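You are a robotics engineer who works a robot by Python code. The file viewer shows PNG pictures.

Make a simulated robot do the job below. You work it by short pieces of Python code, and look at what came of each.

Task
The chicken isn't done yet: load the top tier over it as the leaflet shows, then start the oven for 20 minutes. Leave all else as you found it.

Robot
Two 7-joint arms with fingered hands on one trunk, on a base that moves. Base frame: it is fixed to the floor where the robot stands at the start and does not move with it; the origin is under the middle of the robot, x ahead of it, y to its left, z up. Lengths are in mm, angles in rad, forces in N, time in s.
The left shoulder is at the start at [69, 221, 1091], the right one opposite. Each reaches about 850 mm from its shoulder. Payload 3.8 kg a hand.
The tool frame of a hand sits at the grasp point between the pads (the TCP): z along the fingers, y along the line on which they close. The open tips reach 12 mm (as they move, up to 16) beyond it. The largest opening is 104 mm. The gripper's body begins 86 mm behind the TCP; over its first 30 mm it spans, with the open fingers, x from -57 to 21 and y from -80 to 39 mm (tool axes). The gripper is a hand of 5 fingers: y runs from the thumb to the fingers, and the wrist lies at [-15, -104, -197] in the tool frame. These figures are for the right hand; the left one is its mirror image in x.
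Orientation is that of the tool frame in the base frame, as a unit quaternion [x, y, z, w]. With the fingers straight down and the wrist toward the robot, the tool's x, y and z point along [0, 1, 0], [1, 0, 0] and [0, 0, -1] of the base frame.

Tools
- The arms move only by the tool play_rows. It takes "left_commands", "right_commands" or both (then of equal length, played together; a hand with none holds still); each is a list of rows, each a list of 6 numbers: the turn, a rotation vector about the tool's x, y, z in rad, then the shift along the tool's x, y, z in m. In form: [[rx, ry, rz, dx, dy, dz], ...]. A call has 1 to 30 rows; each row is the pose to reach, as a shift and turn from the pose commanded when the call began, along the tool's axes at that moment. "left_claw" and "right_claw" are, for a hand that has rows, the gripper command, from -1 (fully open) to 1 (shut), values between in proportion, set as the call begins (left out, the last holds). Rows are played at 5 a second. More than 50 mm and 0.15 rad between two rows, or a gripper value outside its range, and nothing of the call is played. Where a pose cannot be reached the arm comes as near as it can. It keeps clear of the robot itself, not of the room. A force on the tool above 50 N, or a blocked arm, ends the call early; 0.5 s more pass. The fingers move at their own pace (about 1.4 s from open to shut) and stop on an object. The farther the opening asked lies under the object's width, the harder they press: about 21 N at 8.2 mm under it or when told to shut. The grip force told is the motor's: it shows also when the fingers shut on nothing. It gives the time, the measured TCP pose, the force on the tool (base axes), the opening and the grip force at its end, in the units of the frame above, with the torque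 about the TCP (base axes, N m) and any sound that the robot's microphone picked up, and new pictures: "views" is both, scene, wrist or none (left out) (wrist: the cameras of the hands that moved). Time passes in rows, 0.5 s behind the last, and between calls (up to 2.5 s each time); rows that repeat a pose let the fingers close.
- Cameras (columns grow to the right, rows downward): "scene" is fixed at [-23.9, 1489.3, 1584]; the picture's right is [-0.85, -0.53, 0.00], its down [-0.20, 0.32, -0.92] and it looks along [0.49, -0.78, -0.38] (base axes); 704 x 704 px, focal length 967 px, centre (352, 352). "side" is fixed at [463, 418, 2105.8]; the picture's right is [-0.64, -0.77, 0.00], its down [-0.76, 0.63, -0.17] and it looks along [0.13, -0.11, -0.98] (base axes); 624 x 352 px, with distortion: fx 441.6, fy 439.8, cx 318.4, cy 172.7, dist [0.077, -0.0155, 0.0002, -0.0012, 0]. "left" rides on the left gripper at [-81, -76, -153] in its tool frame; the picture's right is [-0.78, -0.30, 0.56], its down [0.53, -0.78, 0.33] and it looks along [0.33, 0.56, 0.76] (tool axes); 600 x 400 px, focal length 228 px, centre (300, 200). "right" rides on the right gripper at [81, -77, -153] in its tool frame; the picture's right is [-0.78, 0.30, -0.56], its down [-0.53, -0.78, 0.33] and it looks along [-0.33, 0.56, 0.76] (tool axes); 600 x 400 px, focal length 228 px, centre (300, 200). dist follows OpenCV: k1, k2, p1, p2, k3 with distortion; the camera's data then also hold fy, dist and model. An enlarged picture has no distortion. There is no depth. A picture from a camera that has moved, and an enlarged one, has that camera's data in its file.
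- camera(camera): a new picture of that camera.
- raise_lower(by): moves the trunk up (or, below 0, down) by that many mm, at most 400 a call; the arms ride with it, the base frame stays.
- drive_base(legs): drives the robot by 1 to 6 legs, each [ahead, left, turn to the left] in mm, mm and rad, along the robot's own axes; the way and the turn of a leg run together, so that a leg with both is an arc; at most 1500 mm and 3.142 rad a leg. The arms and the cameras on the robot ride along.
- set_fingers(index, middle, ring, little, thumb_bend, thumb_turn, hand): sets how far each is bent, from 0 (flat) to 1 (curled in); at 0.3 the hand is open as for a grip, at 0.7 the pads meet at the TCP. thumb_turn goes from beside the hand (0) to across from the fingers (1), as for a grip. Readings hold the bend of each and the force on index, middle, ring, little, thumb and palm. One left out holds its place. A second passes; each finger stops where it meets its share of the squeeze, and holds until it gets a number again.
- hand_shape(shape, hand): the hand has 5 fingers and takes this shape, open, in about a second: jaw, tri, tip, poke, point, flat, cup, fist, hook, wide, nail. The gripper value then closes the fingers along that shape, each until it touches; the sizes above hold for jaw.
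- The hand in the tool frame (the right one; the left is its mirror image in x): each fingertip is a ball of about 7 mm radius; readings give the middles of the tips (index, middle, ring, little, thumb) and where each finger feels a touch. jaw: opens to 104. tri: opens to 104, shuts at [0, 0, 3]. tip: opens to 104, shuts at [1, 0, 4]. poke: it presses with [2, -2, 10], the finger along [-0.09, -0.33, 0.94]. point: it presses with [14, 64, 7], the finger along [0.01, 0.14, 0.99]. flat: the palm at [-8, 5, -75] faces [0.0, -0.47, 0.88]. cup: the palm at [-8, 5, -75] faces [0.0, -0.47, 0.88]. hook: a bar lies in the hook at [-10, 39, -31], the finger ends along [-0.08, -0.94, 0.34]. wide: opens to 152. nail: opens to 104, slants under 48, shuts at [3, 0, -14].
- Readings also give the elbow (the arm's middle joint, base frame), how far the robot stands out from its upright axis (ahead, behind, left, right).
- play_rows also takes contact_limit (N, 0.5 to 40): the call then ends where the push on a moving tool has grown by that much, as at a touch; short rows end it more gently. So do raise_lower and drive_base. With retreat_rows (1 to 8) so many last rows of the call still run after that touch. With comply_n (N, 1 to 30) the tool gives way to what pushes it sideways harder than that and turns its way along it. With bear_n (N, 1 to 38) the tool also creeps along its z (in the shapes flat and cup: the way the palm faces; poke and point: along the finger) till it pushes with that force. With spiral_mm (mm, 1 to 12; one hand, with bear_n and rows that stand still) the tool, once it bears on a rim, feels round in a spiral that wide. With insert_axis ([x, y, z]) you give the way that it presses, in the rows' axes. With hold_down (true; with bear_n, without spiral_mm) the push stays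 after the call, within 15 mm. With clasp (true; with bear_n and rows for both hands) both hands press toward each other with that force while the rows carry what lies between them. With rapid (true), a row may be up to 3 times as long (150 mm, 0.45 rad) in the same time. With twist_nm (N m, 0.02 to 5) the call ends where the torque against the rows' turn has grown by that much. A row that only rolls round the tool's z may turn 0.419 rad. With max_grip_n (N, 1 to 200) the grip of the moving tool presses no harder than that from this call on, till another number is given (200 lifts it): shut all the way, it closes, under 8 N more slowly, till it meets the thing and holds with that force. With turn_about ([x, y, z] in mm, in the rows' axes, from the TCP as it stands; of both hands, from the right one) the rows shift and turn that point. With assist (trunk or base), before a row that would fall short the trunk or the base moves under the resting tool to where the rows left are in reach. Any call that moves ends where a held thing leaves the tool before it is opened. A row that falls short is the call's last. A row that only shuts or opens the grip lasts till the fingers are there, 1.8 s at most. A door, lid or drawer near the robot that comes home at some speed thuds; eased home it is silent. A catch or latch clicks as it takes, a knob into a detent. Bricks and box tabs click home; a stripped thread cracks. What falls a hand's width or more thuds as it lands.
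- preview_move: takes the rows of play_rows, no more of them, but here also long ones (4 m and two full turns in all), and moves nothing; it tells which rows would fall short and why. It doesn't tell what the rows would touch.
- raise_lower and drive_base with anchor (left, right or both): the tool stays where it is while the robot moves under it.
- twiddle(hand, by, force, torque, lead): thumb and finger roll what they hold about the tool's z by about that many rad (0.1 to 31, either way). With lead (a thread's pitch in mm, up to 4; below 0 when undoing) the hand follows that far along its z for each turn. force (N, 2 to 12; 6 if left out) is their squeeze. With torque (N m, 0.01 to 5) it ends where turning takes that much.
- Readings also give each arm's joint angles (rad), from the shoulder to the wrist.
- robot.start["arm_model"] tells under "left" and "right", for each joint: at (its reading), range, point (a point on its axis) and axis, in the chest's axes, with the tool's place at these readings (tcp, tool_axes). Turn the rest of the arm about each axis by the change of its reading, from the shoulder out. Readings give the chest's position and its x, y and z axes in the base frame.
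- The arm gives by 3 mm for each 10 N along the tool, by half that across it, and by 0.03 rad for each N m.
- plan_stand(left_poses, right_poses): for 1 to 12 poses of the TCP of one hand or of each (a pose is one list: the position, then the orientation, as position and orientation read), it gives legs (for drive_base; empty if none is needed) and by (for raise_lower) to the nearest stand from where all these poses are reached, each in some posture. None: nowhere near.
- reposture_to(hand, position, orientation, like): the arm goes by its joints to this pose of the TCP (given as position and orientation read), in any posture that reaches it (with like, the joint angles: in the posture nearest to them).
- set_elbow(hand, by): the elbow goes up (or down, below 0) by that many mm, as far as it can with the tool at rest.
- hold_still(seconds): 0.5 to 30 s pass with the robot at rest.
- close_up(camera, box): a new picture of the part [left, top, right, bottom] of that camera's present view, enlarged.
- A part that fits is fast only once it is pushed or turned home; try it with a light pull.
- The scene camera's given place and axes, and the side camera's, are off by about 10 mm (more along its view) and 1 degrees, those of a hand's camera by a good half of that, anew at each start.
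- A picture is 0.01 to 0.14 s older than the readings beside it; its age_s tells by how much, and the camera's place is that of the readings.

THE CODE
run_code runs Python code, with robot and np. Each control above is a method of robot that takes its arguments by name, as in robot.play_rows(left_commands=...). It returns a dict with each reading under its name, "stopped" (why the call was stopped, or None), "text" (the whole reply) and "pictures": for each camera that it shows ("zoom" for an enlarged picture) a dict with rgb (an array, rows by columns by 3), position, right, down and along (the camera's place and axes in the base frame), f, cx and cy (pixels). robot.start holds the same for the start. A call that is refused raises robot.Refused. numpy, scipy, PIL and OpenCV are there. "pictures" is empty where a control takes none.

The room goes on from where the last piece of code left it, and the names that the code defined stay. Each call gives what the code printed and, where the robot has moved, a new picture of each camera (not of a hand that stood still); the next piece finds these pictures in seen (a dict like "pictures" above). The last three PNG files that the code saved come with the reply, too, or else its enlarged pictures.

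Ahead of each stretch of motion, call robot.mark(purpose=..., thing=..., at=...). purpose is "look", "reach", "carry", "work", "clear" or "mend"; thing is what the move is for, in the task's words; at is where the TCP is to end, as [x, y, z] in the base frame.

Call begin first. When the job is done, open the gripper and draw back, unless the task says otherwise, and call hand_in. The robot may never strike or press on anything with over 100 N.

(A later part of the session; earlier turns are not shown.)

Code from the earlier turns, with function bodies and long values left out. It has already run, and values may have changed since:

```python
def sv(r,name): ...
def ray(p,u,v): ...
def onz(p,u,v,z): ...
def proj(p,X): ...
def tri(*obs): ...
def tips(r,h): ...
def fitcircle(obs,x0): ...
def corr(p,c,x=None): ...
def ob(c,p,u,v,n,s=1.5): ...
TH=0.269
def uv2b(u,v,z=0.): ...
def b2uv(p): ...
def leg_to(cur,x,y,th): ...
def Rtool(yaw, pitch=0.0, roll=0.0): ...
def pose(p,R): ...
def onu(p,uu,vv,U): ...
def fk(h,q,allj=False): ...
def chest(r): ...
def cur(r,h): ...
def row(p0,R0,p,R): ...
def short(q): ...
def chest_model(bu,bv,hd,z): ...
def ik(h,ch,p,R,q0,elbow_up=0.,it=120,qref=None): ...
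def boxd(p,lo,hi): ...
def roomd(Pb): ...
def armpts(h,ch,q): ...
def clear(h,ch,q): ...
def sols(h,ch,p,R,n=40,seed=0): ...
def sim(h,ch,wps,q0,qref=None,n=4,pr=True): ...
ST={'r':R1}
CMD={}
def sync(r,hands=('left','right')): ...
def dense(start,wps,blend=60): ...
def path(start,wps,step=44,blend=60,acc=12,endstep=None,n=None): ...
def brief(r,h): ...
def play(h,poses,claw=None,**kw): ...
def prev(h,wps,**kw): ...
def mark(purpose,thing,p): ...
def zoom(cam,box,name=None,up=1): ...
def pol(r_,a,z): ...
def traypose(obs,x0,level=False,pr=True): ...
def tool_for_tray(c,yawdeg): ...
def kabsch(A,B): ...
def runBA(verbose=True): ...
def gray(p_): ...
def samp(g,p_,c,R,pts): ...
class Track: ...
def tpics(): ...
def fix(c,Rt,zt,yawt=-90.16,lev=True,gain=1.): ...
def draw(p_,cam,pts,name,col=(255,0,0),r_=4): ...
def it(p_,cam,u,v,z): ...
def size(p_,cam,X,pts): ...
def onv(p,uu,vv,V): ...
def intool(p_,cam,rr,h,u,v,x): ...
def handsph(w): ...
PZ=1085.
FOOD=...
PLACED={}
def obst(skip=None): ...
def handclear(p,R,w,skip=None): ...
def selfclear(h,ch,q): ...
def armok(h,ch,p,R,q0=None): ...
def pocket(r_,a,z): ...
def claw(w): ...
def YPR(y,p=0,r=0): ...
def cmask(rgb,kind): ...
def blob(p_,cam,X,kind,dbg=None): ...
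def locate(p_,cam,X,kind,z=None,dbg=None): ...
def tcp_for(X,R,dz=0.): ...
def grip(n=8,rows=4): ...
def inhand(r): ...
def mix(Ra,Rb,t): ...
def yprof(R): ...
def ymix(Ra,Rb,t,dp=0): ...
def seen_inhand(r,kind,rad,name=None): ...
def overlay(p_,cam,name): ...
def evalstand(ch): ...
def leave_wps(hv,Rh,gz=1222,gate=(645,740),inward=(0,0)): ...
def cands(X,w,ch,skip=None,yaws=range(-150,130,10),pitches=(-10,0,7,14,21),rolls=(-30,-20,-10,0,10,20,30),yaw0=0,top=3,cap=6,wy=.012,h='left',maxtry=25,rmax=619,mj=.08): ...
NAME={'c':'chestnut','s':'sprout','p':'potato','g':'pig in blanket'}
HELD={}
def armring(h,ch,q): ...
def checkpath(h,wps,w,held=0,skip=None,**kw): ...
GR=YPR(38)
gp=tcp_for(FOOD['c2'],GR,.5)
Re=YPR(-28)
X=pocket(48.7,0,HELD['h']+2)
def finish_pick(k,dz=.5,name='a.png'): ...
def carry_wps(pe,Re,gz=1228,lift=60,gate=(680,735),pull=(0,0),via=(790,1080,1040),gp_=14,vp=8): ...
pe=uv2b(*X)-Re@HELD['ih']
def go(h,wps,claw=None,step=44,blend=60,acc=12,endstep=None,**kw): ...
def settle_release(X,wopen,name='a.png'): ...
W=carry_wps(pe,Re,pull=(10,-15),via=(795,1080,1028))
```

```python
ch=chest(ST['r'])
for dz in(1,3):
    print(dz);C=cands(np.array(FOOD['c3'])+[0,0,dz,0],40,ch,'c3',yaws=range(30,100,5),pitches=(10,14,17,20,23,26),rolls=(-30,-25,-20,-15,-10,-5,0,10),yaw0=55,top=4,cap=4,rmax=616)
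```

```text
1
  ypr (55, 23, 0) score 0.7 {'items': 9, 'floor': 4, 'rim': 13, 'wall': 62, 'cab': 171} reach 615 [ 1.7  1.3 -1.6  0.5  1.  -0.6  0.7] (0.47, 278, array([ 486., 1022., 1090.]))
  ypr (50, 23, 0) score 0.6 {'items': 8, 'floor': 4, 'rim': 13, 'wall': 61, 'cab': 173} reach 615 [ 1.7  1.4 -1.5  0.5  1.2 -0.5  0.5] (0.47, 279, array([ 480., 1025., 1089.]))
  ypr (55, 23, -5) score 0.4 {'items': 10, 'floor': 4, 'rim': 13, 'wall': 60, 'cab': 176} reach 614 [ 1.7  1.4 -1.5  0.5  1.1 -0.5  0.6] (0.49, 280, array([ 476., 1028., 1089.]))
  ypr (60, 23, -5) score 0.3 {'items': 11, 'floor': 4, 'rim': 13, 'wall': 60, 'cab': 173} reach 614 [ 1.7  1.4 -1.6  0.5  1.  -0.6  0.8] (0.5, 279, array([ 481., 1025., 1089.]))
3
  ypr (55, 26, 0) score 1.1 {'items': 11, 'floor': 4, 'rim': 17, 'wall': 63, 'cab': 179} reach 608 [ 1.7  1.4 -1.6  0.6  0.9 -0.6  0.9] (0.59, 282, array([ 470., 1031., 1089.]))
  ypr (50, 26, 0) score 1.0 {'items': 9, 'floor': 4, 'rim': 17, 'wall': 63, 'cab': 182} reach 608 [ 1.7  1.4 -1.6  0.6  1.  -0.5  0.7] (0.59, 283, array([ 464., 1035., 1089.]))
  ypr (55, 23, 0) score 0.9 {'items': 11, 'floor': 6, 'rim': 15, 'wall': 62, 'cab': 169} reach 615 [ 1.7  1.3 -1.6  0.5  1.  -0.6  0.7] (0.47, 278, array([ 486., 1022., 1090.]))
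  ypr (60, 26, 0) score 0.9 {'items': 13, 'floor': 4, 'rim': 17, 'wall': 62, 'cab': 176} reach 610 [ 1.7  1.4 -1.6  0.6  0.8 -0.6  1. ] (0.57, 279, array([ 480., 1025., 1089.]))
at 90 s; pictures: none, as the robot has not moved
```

```python
def leave_wps(tail,gz=1222,gate=(680,735),inward=(0,0),via=(790,1060,1045),gp_=14):
    p,R=CMD['left'];top=p+uv2b(*inward);top[2]=gz-8;Rh=tail[0][1]
    W=[(p+[0,0,42],R,20),(top,ymix(R,Rh,.03,4),50),(uv2b(*gate,gz),ymix(R,Rh,.35,gp_-yprof(Rh)[1]*.35),90)]
    if via is not None: W.append((uv2b(*via),ymix(R,Rh,.75,4),130))
    return W+tail
GR=YPR(55,24);gp=tcp_for(FOOD['c3'],GR,1.5);up=(np.array([0,0,1.])-GR[:,2]);up/=np.linalg.norm(up)
W=leave_wps([(gp+up*70,GR,35),(gp+up*32,GR)])
if checkpath('left',W,40):
    mark('reach','chestnut',gp)
    r=go('left',W,claw=None);p,R=cur(r,'left');print('err',b2uv(W[-1][0]-p).round(1))
    f4=zoom('left',[230,150,440,290],'a.png',2);print(locate(f4,'left',FOOD['c3'],'c'),FOOD['c3'])
```

```text
{'counter': (42, 29), 'cab': (68, 13), 'knobs': (97, 12), 'ring': (26, 7), 'items': (7, 0), 'handleL': (113, 11), 'sill': (41, 29), 'self': (50, 7), 'armcab': (56, 9), 'armring': (39, 0), 'ik': (0, 29)}
30 rows: every row is in reach
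left t 96.6 uvz [ 847.9 1357.2  967.5] F [0.4, -0.1, 0.0] T [-0.02, -0.02, -0.01] w 37.0 g 0.1 ff [0.0, 0.0, 0.1, 0.0, 0.0, 0.0] 
   q [1.785, 1.429, -1.541, 0.656, 0.913, -0.679, 0.737] elbow [ 466. 1032. 1098.] chest [ 233.  571. 1105.] stopped None
   > left joints allow a turn about the tool's z of: [0.175, -0.524]
   > stops so far: 2
err [ 1.5 -0.5  0.8]
[ 853.151 1361.292  932.3     15.136    1.513] [854, 1363.3, 932.3, 15]
at 97 s; pictures: scene, left, side, a.png
```

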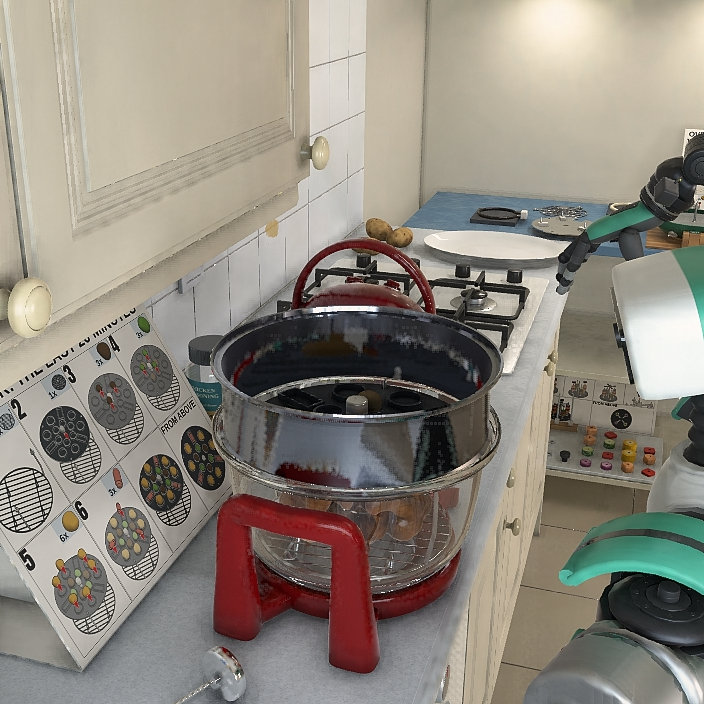

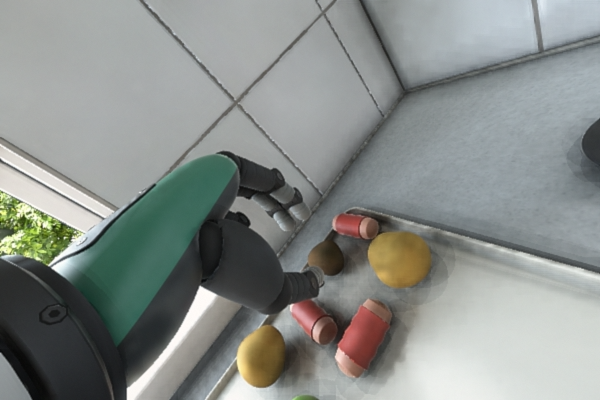

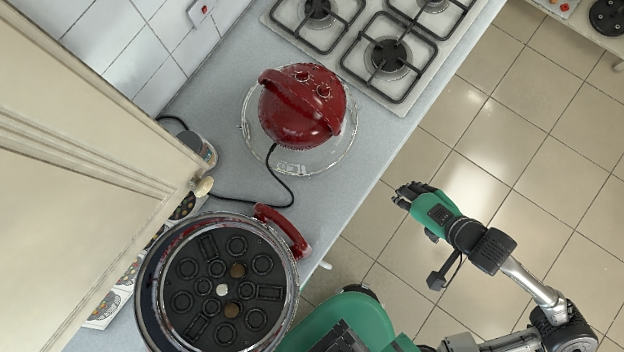

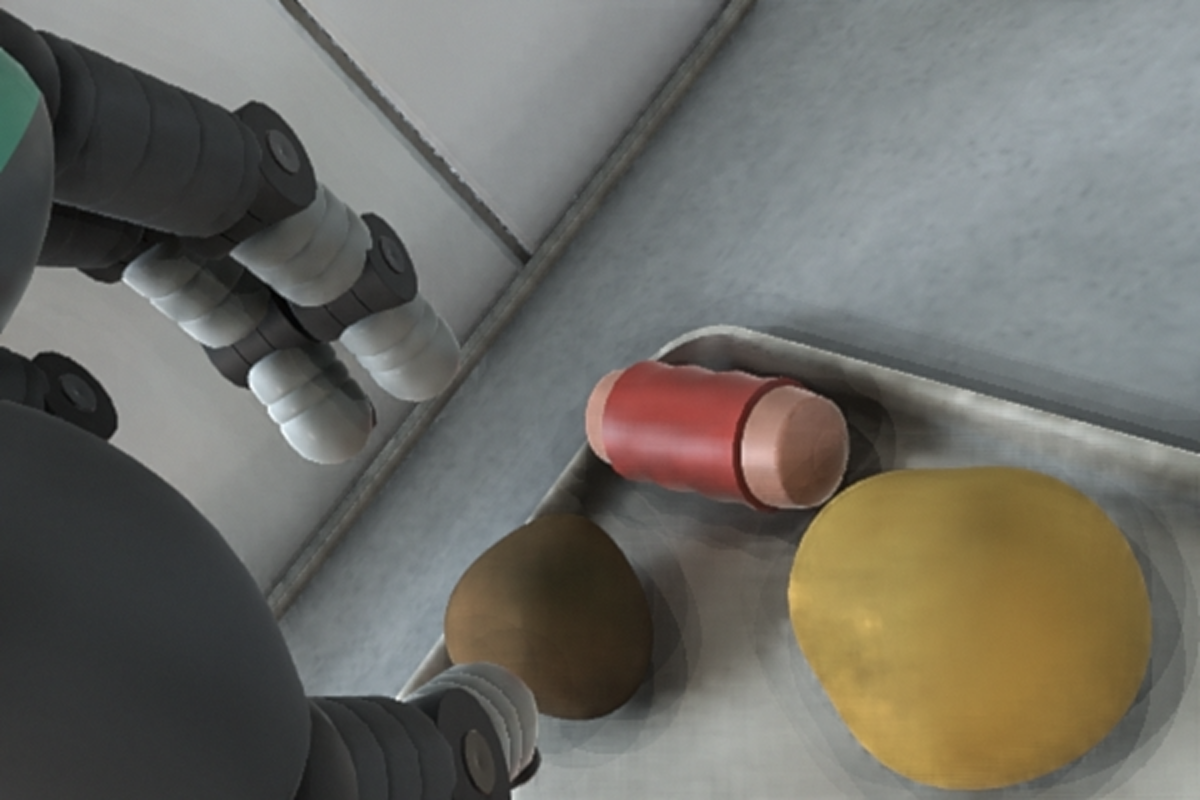

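```python
FOOD['c3']=[853.6,1362.5,932.3,15];gp=tcp_for(FOOD['c3'],GR,2)+uv2b(1,0,.5)
r=go('left',[(gp,GR)],claw=claw(43),step=12,acc=5)
ok=finish_pick('c3',dz=1.5)
Re=YPR(-32,6);X=pocket(48.7,120,HELD['h']+2.5);pe=uv2b(*X)-Re@HELD['ih'];print(handclear(pe,Re,38))
W=carry_wps(pe,Re,lift=50,pull=(-15,-20),via=(790,1080,1035));okp=checkpath('left',W,29,14.5)
```

```text
left t 98.0 uvz [ 852.6 1361.2  938. ] F [-0.7, -0.8, 4.7] T [-0.12, 0.03, -0.02] w 42.3 g 0.0 ff [0.0, 0.1, 0.0, 0.1, 4.1, 0.0] 
   q [1.691, 1.374, -1.557, 0.553, 0.988, -0.593, 0.742] elbow [ 481. 1025. 1090.] chest [ 233.  570. 1104.] stopped None
   > left joints allow a turn about the tool's z of: [0.175, -0.349]
   > stops so far: 2
seen [ 851.99  1361.66   932.3     15.45     1.019] err tool [ 0.4 -0.9  0.7]
left t 99.8 uvz [ 853.9 1360.2  935.8] F [0.5, -0.1, 1.1] T [-0.03, -0.03, 0.0] w 21.8 g 8.2 ff [3.6, 4.1, 0.0, 0.1, 7.7, 0.0] 
   q [1.688, 1.372, -1.559, 0.552, 0.986, -0.588, 0.747] elbow [ 481. 1023. 1087.] chest [ 233.  571. 1105.] stopped None
   > left joints allow a turn about the tool's z of: [0.175, -0.349]
   > stops so far: 2
[[-8.9, 17.9, 4.0], [9.7, 18.8, 4.2]] [0.0, -19.6, 3.0]
inhand [ 2.32   0.451  3.3   14.915] from table [ 2.  -0.6  3.6] ok True
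{'items': np.float64(19.82049265070347), 'wall': np.float64(42.53618840452559), 'floor': np.float64(7.102760942202394), 'cab': np.float64(84.77305074253253)}
{'counter': (23, 0), 'cab': (41, 23), 'knobs': (103, 15), 'ring': (28, 20), 'items': (16, 0), 'handleL': (116, 16), 'sill': (41, 0), 'self': (55, 20), 'armcab': (36, 22), 'armring': (48, 28), 'ik': (0, 28)}
29 rows: every row is in reach
at 100 s; pictures: scene, left, side, a.png
```

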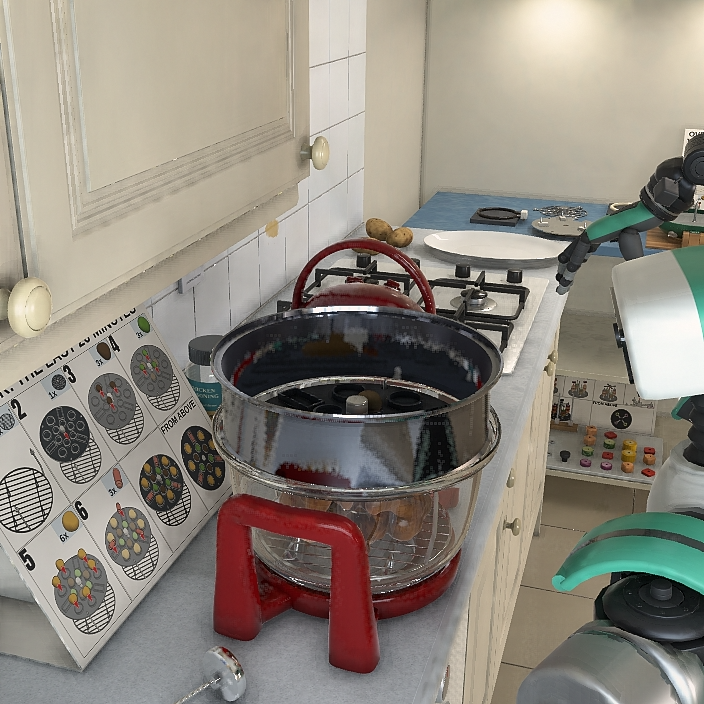

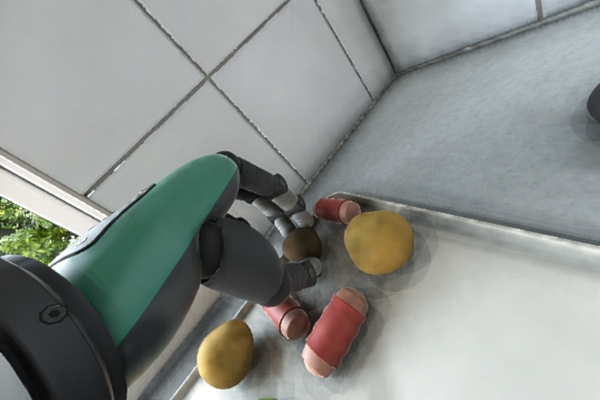

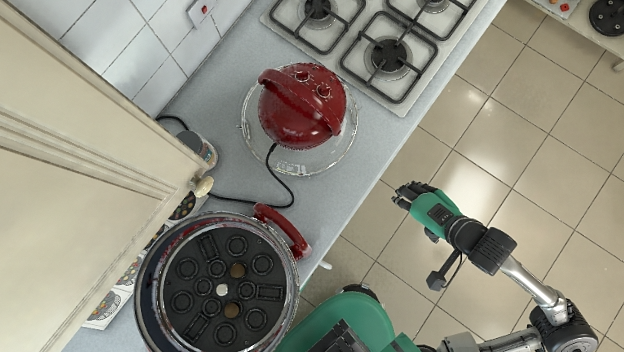

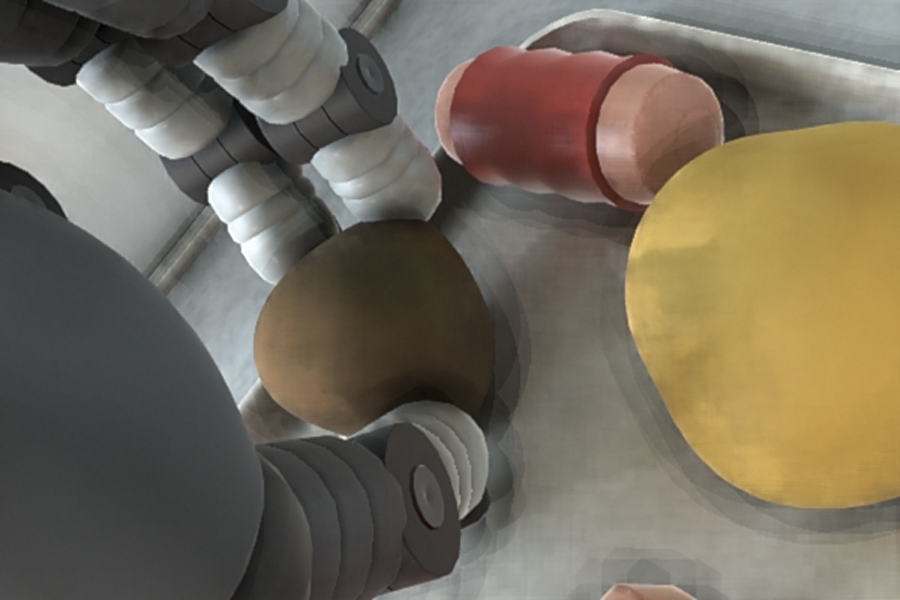

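```python
if ok and okp:
    mark('carry','chestnut',pe)
    r=go('left',W);settle_release(X,38)
ch=chest(ST['r'])
for a in(60,180,300):
    print(a);C=cands(pocket(48.7,a,19.5),37,ch,None,yaws=range(-160,61,10),pitches=(-15,-8,0,8),rolls=(-15,-8,0,8,15),yaw0=-20,top=3,cap=4,maxtry=120,mj=.05)
```

```text
left t 106.1 uvz [ 705.   482.8 1111.1] F [0.3, -0.3, -0.1] T [-0.02, 0.03, 0.02] w 22.8 g 8.2 ff [4.3, 4.4, 0.0, 0.0, 8.0, 0.1] 
   q [1.951, 0.637, -1.171, 1.925, 1.264, -1.567, 0.946] elbow [ 604.  862. 1157.] chest [ 233.  570. 1106.] stopped None
   > left joints allow a turn about the tool's z of: [2.443, -2.443]
   > stops so far: 2
place err [ 0.4  1.5 -1.8]
left t 107.6 uvz [ 705.5  482.8 1110.7] F [-0.4, 0.2, 0.2] T [-0.02, 0.02, -0.01] w 36.9 g 0.1 ff [0.0, 0.1, 0.0, 0.0, 0.0, 0.1] 
   q [1.95, 0.637, -1.171, 1.923, 1.262, -1.566, 0.944] elbow [ 604.  862. 1157.] chest [ 233.  570. 1106.] stopped None
   > left joints allow a turn about the tool's z of: [2.443, -2.443]
   > stops so far: 2
60
  ypr (0, 0, 0) score 3.8 {'items': 7, 'wall': 46, 'floor': 8, 'cab': 90} reach 473 [ 2.2  0.3 -1.4  1.6  1.3 -1.8  1.5] (0.22, 123, array([ 594.,  769., 1217.]))
  ypr (10, 0, 0) score 3.6 {'items': 4, 'wall': 48, 'floor': 8, 'cab': 90} reach 485 [ 2.2  0.3 -1.5  1.5  1.3 -1.9  1.6] (0.13, 122, array([ 591.,  752., 1222.]))
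  ypr (-60, 0, 0) score 3.5 {'items': 7, 'wall': 37, 'floor': 8, 'cab': 58} reach 466 [ 2.   0.5 -1.3  1.6  1.6 -1.4  0.4] (0.63, 171, array([ 605.,  829., 1170.]))
180
  ypr (10, 8, -8) score 2.3 {'items': 4, 'wall': 21, 'floor': 5, 'cab': 125} reach 369 [ 2.2  0.6 -1.4  2.1  1.3 -1.9  1.8] (0.1, 67, array([ 589.,  844., 1209.]))
  ypr (10, 0, -15) score 1.9 {'items': 3, 'wall': 18, 'floor': 6, 'cab': 122} reach 369 [ 2.2  0.7 -1.3  2.1  1.4 -1.8  1.9] (0.22, 78, array([ 585.,  870., 1198.]))
  ypr (10, 8, -15) score 1.8 {'items': 5, 'wall': 9, 'floor': 5, 'cab': 128} reach 348 [ 2.1  0.6 -1.3  2.1  1.2 -1.8  1.9] (0.17, 61, array([ 588.,  865., 1195.]))
300
  ypr (-110, 0, 0) score 2.9 {'items': 5, 'wall': 48, 'floor': 8, 'cab': 57} reach 472 [ 1.8  0.4 -1.   1.6  1.9 -1.5 -0.4] (0.48, 130, array([ 616.,  803., 1131.]))
  ypr (-120, 0, 0) score 2.8 {'items': 7, 'wall': 46, 'floor': 8, 'cab': 42} reach 489 [ 1.8  0.4 -1.   1.5  2.  -1.6 -0.6] (0.39, 146, array([ 618.,  786., 1125.]))
  ypr (-110, 0, -8) score 2.4 {'items': 5, 'wall': 50, 'floor': 7, 'cab': 31} reach 495 [ 1.8  0.4 -1.   1.5  2.  -1.6 -0.4] (0.4, 150, array([ 618.,  787., 1125.]))
at 108 s; pictures: scene, left, side, a.png
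```

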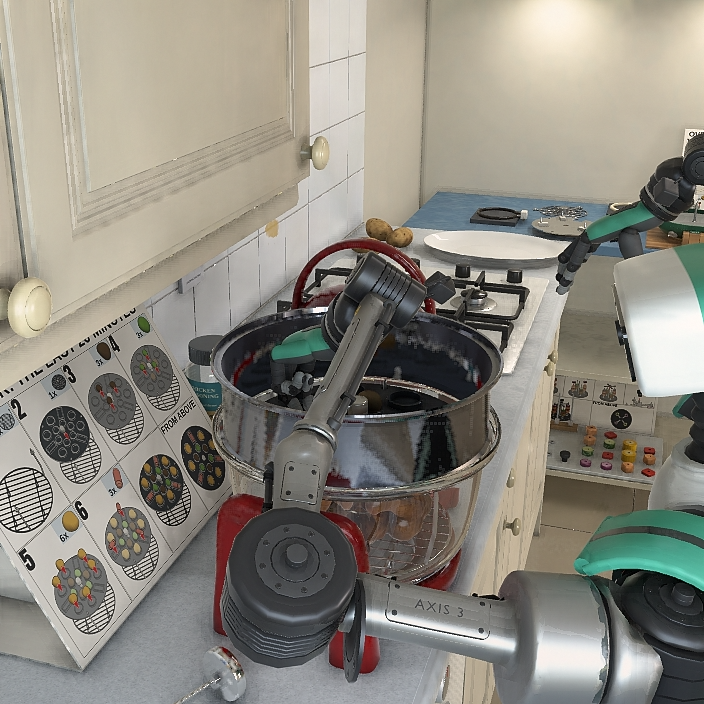

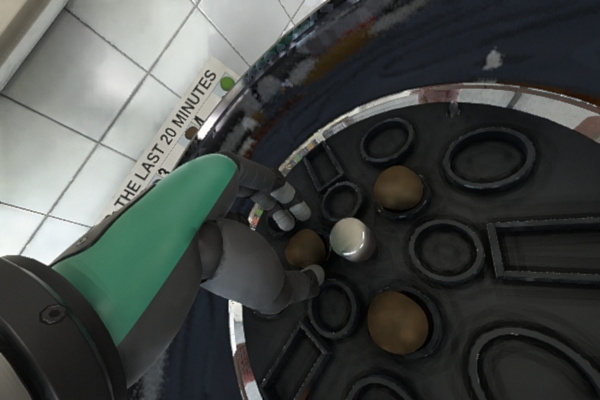

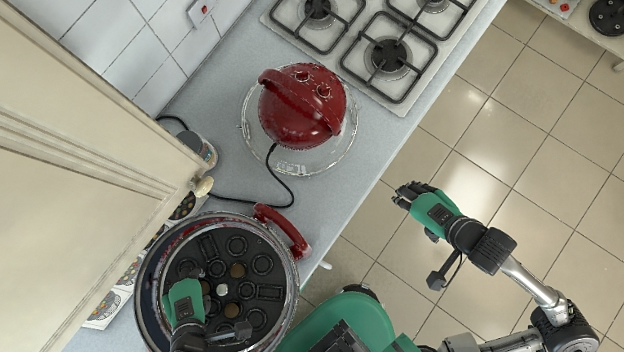

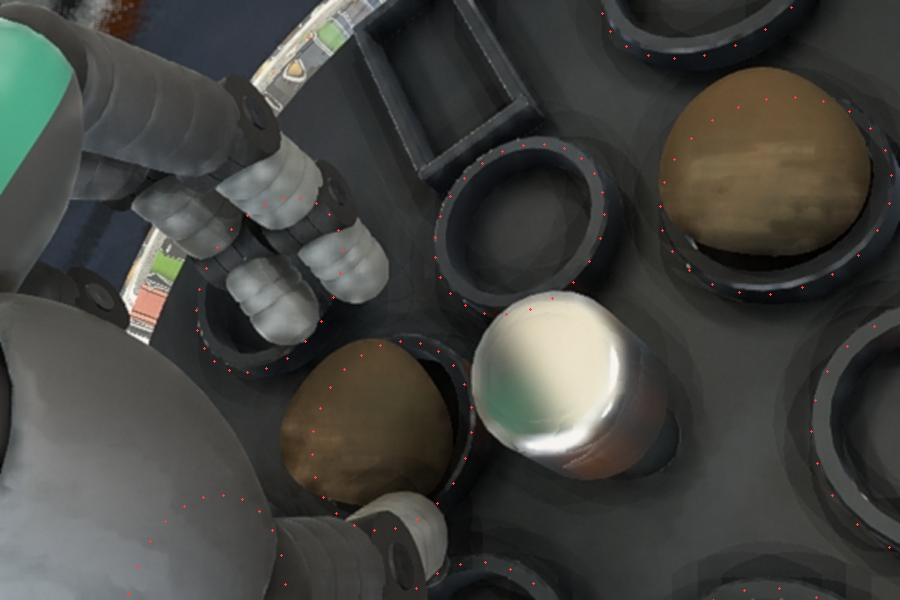

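```python
bu,bv,_=b2uv(ST['r']['robot x, y, heading']);hd_=ST['r']['robot x, y, heading'][2]-TH
for z in(1160,):
    ch=chest_model(bu,bv,hd_,z);print('==',z)
    for a in(60,180,300):
        print(a);C=cands(pocket(48.7,a,19.5),36,ch,None,yaws=range(-160,61,5),pitches=(-8,0,8),rolls=(-12,-6,0,6,12),yaw0=-20,top=2,cap=4,maxtry=120,mj=.1)
    for k in('s1','s2','s3','p5','p6'):
        print(k);cands(np.array(FOOD[k])+[0,0,.5,0],2*FOOD[k][3]+11,ch,k,yaws=range(10,91,5),pitches=(0,6,12,16,20),rolls=(-10,0),yaw0=35,top=1,cap=5,rmax=612)
```

```text
== 1160
60
  ypr (-5, 0, 0) score 3.8 {'items': 5, 'wall': 46, 'floor': 8, 'cab': 88} reach 463 [ 2.   0.3 -1.5  1.7  1.2 -1.7  1.4] (0.34, 156, array([ 587.,  784., 1245.]))
  ypr (0, 0, 0) score 3.8 {'items': 7, 'wall': 47, 'floor': 8, 'cab': 90} reach 468 [ 2.   0.3 -1.5  1.6  1.2 -1.7  1.5] (0.3, 151, array([ 586.,  776., 1247.]))
180
  ypr (15, 0, -6) score 3.0 {'items': 4, 'wall': 29, 'floor': 7, 'cab': 120} reach 391 [ 2.   0.5 -1.5  2.   1.3 -1.9  1.9] (0.15, 124, array([ 581.,  841., 1246.]))
  ypr (20, -8, 0) score 2.6 {'items': 4, 'wall': 30, 'floor': 4, 'cab': 111} reach 431 [ 2.1  0.5 -1.5  1.8  1.5 -1.9  1.9] (0.11, 145, array([ 580.,  822., 1258.]))
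300
  ypr (-75, 0, 0) score 3.0 {'items': 4, 'wall': 49, 'floor': 8, 'cab': 119} reach 415 [ 1.8  0.6 -1.3  1.9  1.6 -1.3  0.3] (0.64, 137, array([ 589.,  853., 1200.]))
  ypr (-110, 0, 0) score 2.9 {'items': 5, 'wall': 48, 'floor': 8, 'cab': 57} reach 469 [ 1.7  0.5 -1.1  1.6  1.9 -1.4 -0.5] (0.57, 171, array([ 599.,  818., 1164.]))
s1
  ypr (50, 0, 0) score 4.8 {'items': 6, 'floor': 12, 'rim': 6, 'wall': 310, 'cab': 145} reach 386 [ 1.7  1.6 -1.6  2.   0.9 -1.5  1.5] (0.52, 290, array([ 393., 1064., 1154.]))
s2
  ypr (45, 0, 0) score 4.9 {'items': 5, 'floor': 12, 'rim': 12, 'wall': 95, 'cab': 214} reach 527 [ 1.7  2.  -1.7  1.3  1.3 -0.9  0.4] (0.56, 276, array([ 283., 1075., 1148.]))
s3
  ypr (40, 0, 0) score 4.6 {'items': 5, 'floor': 12, 'rim': 51, 'wall': 102, 'cab': 145} reach 589 [ 1.7  1.6 -1.6  0.9  1.5 -0.9  0.3] (0.82, 289, array([ 401., 1061., 1153.]))
p5
  ypr (55, 6, 0) score 3.9 {'items': 14, 'floor': 15, 'rim': 10, 'wall': 54, 'cab': 149} reach 606 [ 1.6  1.5 -1.6  0.7  1.3 -0.8  0.5] (0.62, 287, array([ 426., 1051., 1150.]))
p6
  ypr (45, 20, 0) score 2.5 {'items': 9, 'floor': 8, 'rim': 18, 'wall': 119, 'cab': 156} reach 609 [ 1.5  1.3 -1.6  0.6  1.1 -0.5  0.7] (0.58, 275, array([ 473., 1024., 1136.]))
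at 108 s; pictures: none, as the robot has not moved
```

```python
mark('clear','chestnut',CMD['left'][0]+[0,0,55])
r=robot.raise_lower(by=55);sync(r);brief(r,'left')
def leave_wps(tail,gz=1222,gate=(672,735),inward=(0,0),via=(780,1060,1050),gp_=11):
    p,R=CMD['left'];top=p+uv2b(*inward);top[2]=gz-8;Rh=tail[0][1]
    W=[(p+[0,0,42],R,20)] if p[2]<1140 else []
    W+=[(top,ymix(R,Rh,.03,4),50),(uv2b(*gate,gz),ymix(R,Rh,.35,gp_-yprof(Rh)[1]*.35),90)]
    if via is not None: W.append((uv2b(*via),ymix(R,Rh,.75,4),130))
    return W+tail
def reach_pick(k,GR,w,dz=.5,**kw):
    gp=tcp_for(FOOD[k],GR,dz);up=(np.array([0,0,1.])-GR[:,2]);up/=np.linalg.norm(up)
    W=leave_wps([(gp+up*85,GR,45),(gp,GR)],**kw)
    if not checkpath('left',W,w,skip=k,endstep=5): return False
    mark('reach',NAME[k[0]],gp)
    ps=path(CMD['left'],W,endstep=5)
    if len(ps)>36 or len(ps)<=14: pass
    n0=next(i for i,(p,R) in enumerate(ps) if p[2]>1200 and b2uv(p)[1]>600 or b2uv(p)[1]>700)
    if abs(ST['r']['left_grip_width']-w)<2.5 : r=go('left',W,endstep=5)
    else:
        # open on the way: first the part out of the ring, then the rest
        r=go('left',W,endstep=5,claw=claw(w))
    return not r['stopped']
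okr=reach_pick('s1',YPR(50),40,via=None)
if okr: ok=finish_pick('s1')
```

```text
left t 108.8 uvz [ 707.2  484.3 1165. ] F [-0.2, 0.0, -0.3] T [-0.01, 0.01, -0.02] w 36.7 g 0.1 ff [0.0, 0.0, 0.0, 0.1, 0.0, 0.1] 
   q [1.581, 0.468, -0.845, 1.869, 1.002, -1.777, 0.787] elbow [ 598.  821. 1145.] chest [ 214.  575. 1163.] stopped None
   > stops so far: 2
{'counter': (19, 21), 'cab': (37, 1), 'knobs': (113, 14), 'ring': (25, 4), 'items': (6, 21), 'handleL': (98, 10), 'sill': (407, 21), 'self': (108, 5), 'armcab': (40, 2), 'armring': (62, 0), 'ik': (0, 21)}
22 rows: every row is in reach
left t 113.6 uvz [752.8 969.2 937.1] F [0.4, -0.4, 0.4] T [0.01, 0.03, 0.06] w 38.3 g 0.0 ff [0.1, 0.1, 0.0, 0.1, 0.0, 0.0] 
   q [1.18, 1.648, -1.131, 1.997, 0.925, -1.449, 1.553] elbow [ 391. 1059. 1167.] chest [ 214.  575. 1160.] stopped None
   > left joints allow a turn about the tool's z of: [4.014, -1.92]
   > stops so far: 2
seen [755.333 967.681 931.3    14.073   0.446] err tool [-2.8  0.3  1.8]
left t 114.9 uvz [756.3 965.8 934.4] F [-0.1, -1.1, 0.0] T [-0.04, -0.02, 0.04] w 20.5 g 5.7 ff [2.0, 3.7, 0.1, 0.0, 6.0, 0.1] 
   q [1.176, 1.635, -1.133, 1.99, 0.918, -1.449, 1.559] elbow [ 393. 1060. 1162.] chest [ 214.  575. 1160.] stopped None
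   > left joints allow a turn about the tool's z of: [4.014, -1.92]
   > stops so far: 2
[[-9.0, 14.8, 4.3], [8.4, 16.9, 4.0]] [-0.3, -21.1, 3.9]
inhand [ 0.388 -2.015  3.3   13.745] from table [2.1 0.6 3.1] ok True
at 115 s; pictures: scene, right, left, side, a.png
```

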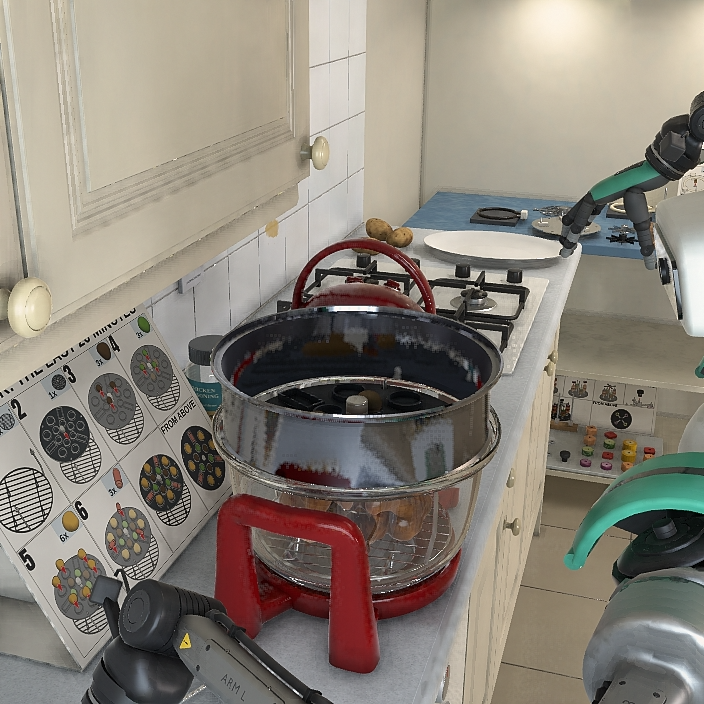

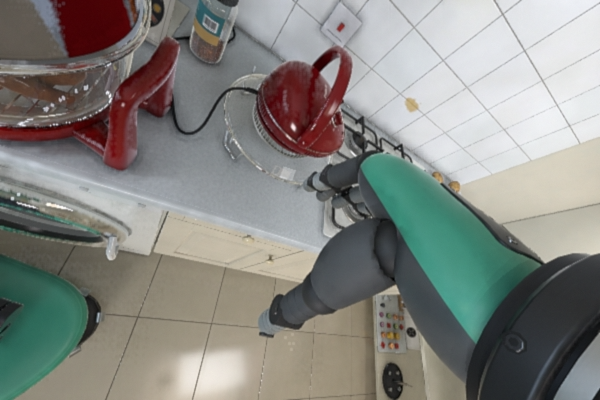

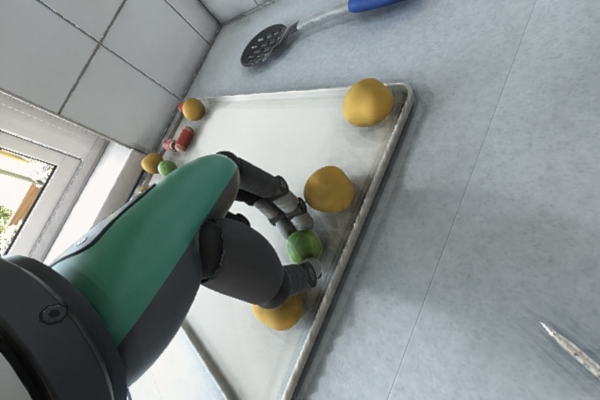

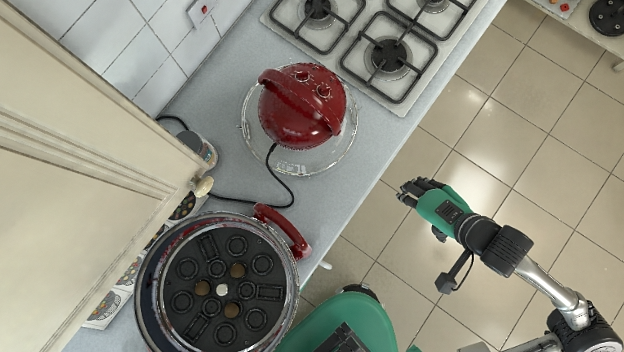

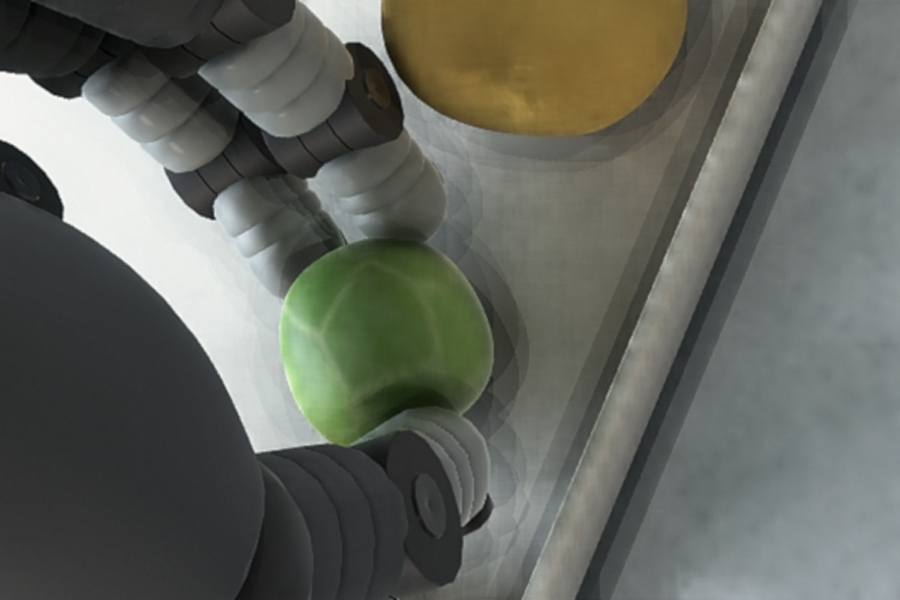

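```python
def finish_pick(k,dz=.5,name='a.png'):
    r=ST['r'];p,R=cur(r,'left');z_=zoom('left',[240,190,390,290],None,1.5);x=locate(z_,'left',FOOD[k],k[0])
    X=np.array(FOOD[k]);
    if x is not None and x[4]<2.2 and np.hypot(*(x[:2]-X[:2]))<7: X[:2]=(x[:2]+X[:2])/2
    e=tcp_for(X,R,dz)-p;print('seen',x,'err tool',(R.T@e).round(1))
    tg=(CMD['left'][0]+(.5*e if np.linalg.norm(e)>3.5 else 0),CMD['left'][1])
    r=play('left',[tg]*4,claw=1.0,max_grip_n=8);print(r['left_fingertips'][:2],r['left_fingertips'][4])
    ih,z_=seen_inhand(r,k[0],X[3],name);p,R=cur(r,'left')
    ff=r['left_finger forces'];ok=ff[4]>2 and ff[0]>.5 and ff[1]>.5
    c_=R.T@(uv2b(*X[:3])-p);print('inhand',ih,'from table',c_.round(1),'ok',ok)
    HELD.update(k=k,ih=np.array([ih[0],ih[1],c_[2]]) if ih is not None else np.array([0,0,c_[2]]),rad=X[3],h=X[2]-914,R=R)
    del FOOD[k];return ok
def carry_place(rr_,a,Re,wopen,extra=2.,inward=(0,0),run=True,**kw):
    X=pocket(rr_,a,HELD['h']+extra);pe=uv2b(*X)-Re@HELD['ih'];print({k:round(float(v),1) for k,v in handclear(pe,Re,wopen).items()})
    W=carry_wps(pe,Re,**kw);W[-3]=(W[-3][0]+uv2b(*inward),)+W[-3][1:];W[-2]=(W[-2][0]+uv2b(*inward)*.15,)+W[-2][1:]
    if not checkpath('left',W,2*HELD['rad'],HELD['rad'],endstep=5) or not run: return False
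    mark('carry',NAME[HELD['k'][0]],pe)
    go('left',W,endstep=5);return settle_release(X,wopen)
if ok: okc=carry_place(48.7,180,YPR(13,2,-5),36,via=None,lift=75,gate=(672,735))
```

```text
{'items': 3.1, 'wall': 31.2, 'floor': 7.1, 'cab': 119.6}
{'counter': (21, 0), 'cab': (77, 5), 'knobs': (117, 3), 'ring': (28, 12), 'items': (3, 21), 'handleL': (86, 21), 'sill': (408, 0), 'self': (76, 11), 'armcab': (71, 10), 'armring': (63, 21), 'ik': (-21, 8)}
22 rows: every row is in reach
at 115 s; pictures: scene, side
```

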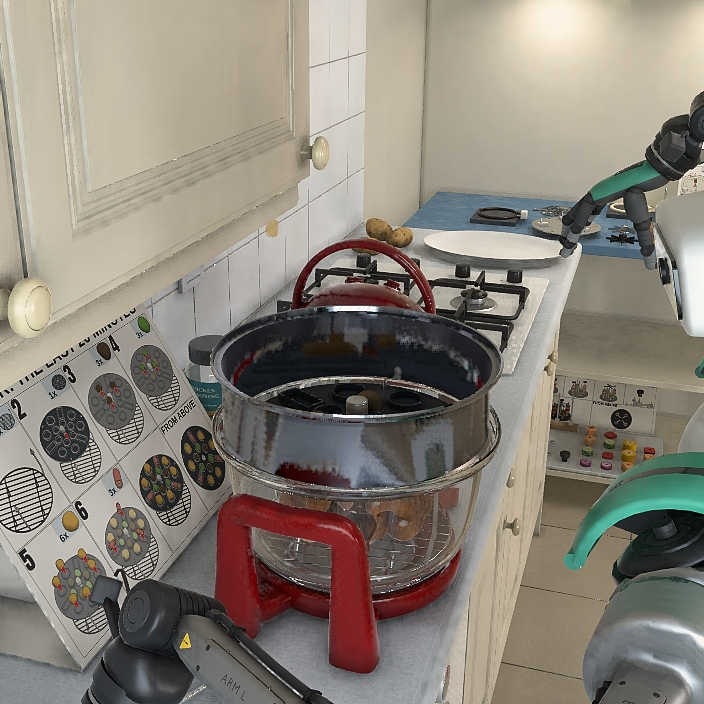

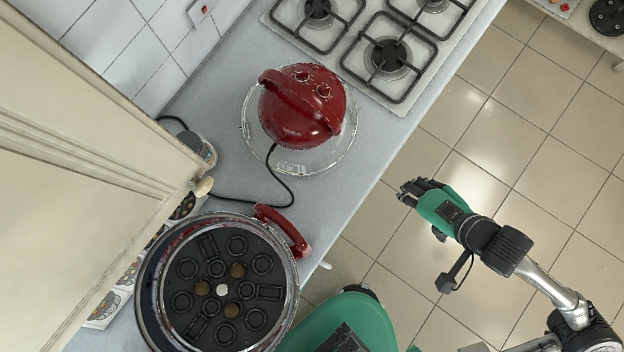

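```python
def carry_wps(pe,Re,gz=1228,lift=60,gate=(676,735),pull=(0,0),via=(790,1080,1040),gp_=14,vp=8):
    p,R=CMD['left'];top=pe.copy();top[2]=gz-10
    W=[(p+[0,0,lift]+uv2b(*pull),R,40)]
    if via is not None: W.append((uv2b(*via),ymix(R,Re,.25,vp),130))
    a=yprof(ymix(R,Re,.62));b=yprof(ymix(R,Re,.97))
    return W+[(uv2b(*gate,gz),YPR(min(a[0],-5),max(a[1],0)*.4+gp_,a[2]),90),(top,YPR(min(b[0],2),b[1]+5,b[2]),55),(pe+[0,0,45],Re,20),(pe,Re)]
okc=carry_place(48.7,180,YPR(15,2,-5),35,via=None,lift=75)
```

```text
{'items': 4.2, 'wall': 30.9, 'floor': 7.2, 'cab': 119.8}
{'counter': (20, 0), 'cab': (74, 9), 'knobs': (112, 9), 'ring': (27, 13), 'items': (4, 0), 'handleL': (86, 22), 'sill': (408, 0), 'self': (82, 13), 'armcab': (57, 11), 'armring': (56, 22), 'ik': (0, 22)}
23 rows: every row is in reach
left t 119.9 uvz [ 665.2  510.5 1106.4] F [0.7, -1.6, 0.2] T [0.0, 0.02, 0.0] w 17.2 g 5.4 ff [2.8, 3.6, 0.0, 0.0, 6.6, 0.1] 
   q [2.238, 0.541, -1.667, 1.997, 1.403, -1.717, 1.925] elbow [ 559.  842. 1292.] chest [ 213.  575. 1164.] stopped None
   > left joints allow a turn about the tool's z of: [4.363, -1.745]
   > stops so far: 2
place err [ 1.6 -0.1  1.1]
left t 121.4 uvz [ 664.2  511.8 1107.6] F [-0.2, -0.5, 0.1] T [-0.01, 0.03, 0.0] w 35.3 g 0.1 ff [0.0, 0.0, 0.0, 0.1, 0.1, 0.0] 
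   q [2.238, 0.541, -1.667, 1.997, 1.405, -1.719, 1.923] elbow [ 561.  846. 1293.] chest [ 213.  576. 1164.] stopped None
   > left joints allow a turn about the tool's z of: [4.363, -1.745]
   > stops so far: 2
at 121 s; pictures: scene, left, side, a.png
```

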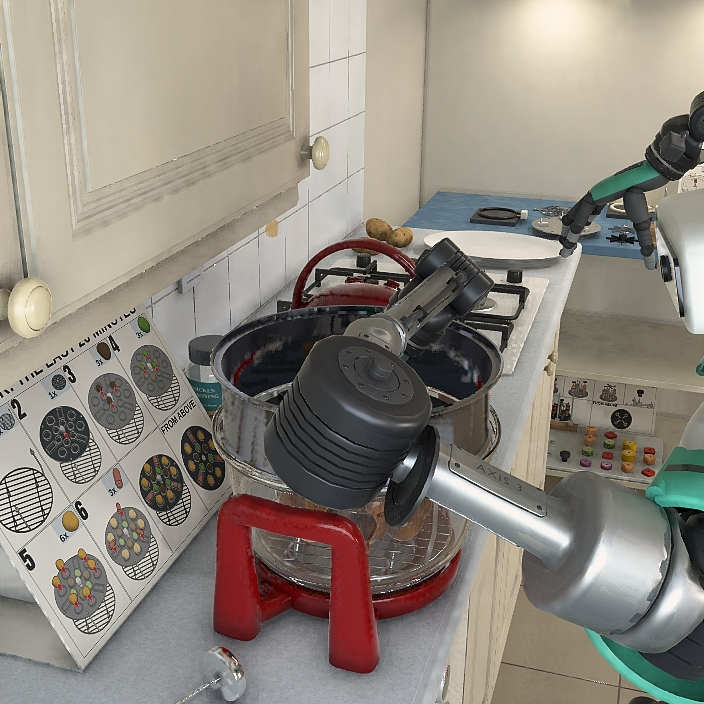

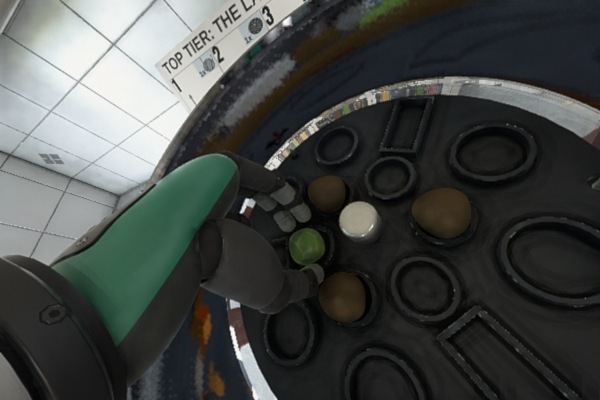

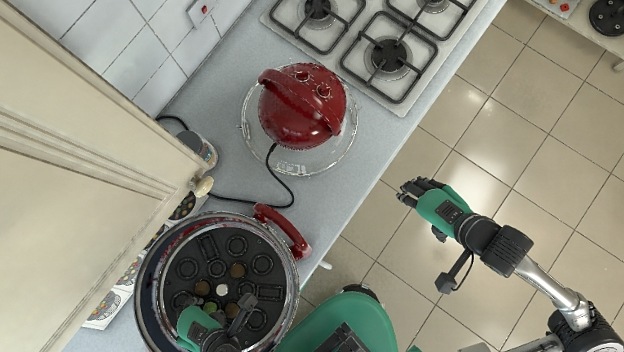

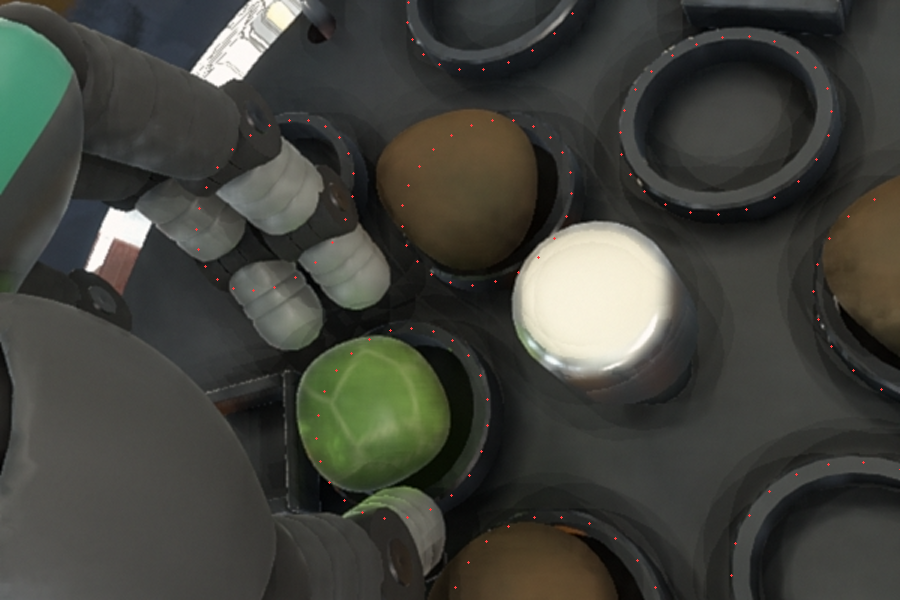

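```python
def leave_wps(tail,gz=1222,gate=(676,735),inward=(0,0),via=(785,1060,1050),gp_=13):
    p,R=CMD['left'];top=p+uv2b(*inward);top[2]=gz-8;Rh=tail[0][1]
    W=[(p+[0,0,42]+uv2b(*inward)*.15,R,20)] if p[2]<1140 else []
    b=yprof(ymix(R,Rh,.03));a=yprof(ymix(R,Rh,.35))
    W+=[(top,YPR(min(b[0],3),b[1]+4,b[2]),50),(uv2b(*gate,gz),YPR(min(a[0],0),gp_,a[2]),90)]
    if via is not None: W.append((uv2b(*via),ymix(R,Rh,.75,4),130))
    return W+tail
def reach_pick(k,GR,w,dz=.5,**kw):
    gp=tcp_for(FOOD[k],GR,dz);up=(np.array([0,0,1.])-GR[:,2]);up/=np.linalg.norm(up)
    W=leave_wps([(gp+up*80,GR,45),(gp,GR)],**kw)
    if not checkpath('left',W,w,skip=k,endstep=5): return False
    mark('reach',NAME[k[0]],gp)
    ps=path(CMD['left'],W,endstep=5)
    if abs(ST['r']['left_grip_width']-w)>4.5:   # open further once clear of the cups
        r=play('left',ps[:4]) if False else None
    r=go('left',W,endstep=5,claw=claw(w))
    return not r['stopped']
okr=reach_pick('s3',YPR(42),39)
if okr: ok=finish_pick('s3')
```

```text
{'counter': (19, 28), 'cab': (65, 11), 'knobs': (94, 10), 'ring': (25, 5), 'items': (4, 28), 'handleL': (93, 0), 'sill': (76, 25), 'self': (85, 5), 'armcab': (60, 7), 'armring': (80, 0), 'ik': (0, 28)}
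29 rows: every row is in reach
left t 127.7 uvz [ 763.1 1298.9  936.5] F [0.4, 0.9, -0.1] T [-0.03, -0.01, 0.02] w 38.3 g 0.1 ff [0.1, 0.0, 0.0, 0.1, 0.0, 0.1] 
   q [1.859, 1.599, -1.792, 0.85, 1.428, -0.895, 0.304] elbow [ 400. 1058. 1150.] chest [ 214.  576. 1158.] stopped None
   > left joints allow a turn about the tool's z of: [0.349, -1.047]
   > stops so far: 2
seen [ 764.762 1298.715  931.3     14.262    0.451] err tool [-2.   0.9  1.2]
left t 129.6 uvz [ 762.9 1298.8  936.9] F [-0.6, 0.0, 0.2] T [-0.04, 0.0, 0.0] w 19.2 g 6.2 ff [3.8, 1.6, 0.1, 0.0, 6.1, 0.0] 
   q [1.861, 1.6, -1.791, 0.852, 1.426, -0.899, 0.305] elbow [ 402. 1057. 1149.] chest [ 214.  576. 1158.] stopped None
   > left joints allow a turn about the tool's z of: [0.524, -1.047]
   > stops so far: 2
[[-9.8, 16.1, 4.3], [9.5, 15.1, 4.3]] [0.2, -20.7, 3.3]
inhand [-1.843 -1.356  3.3   13.855] from table [-2.   1.1  5.6] ok True
at 130 s; pictures: scene, left, side, a.png
```

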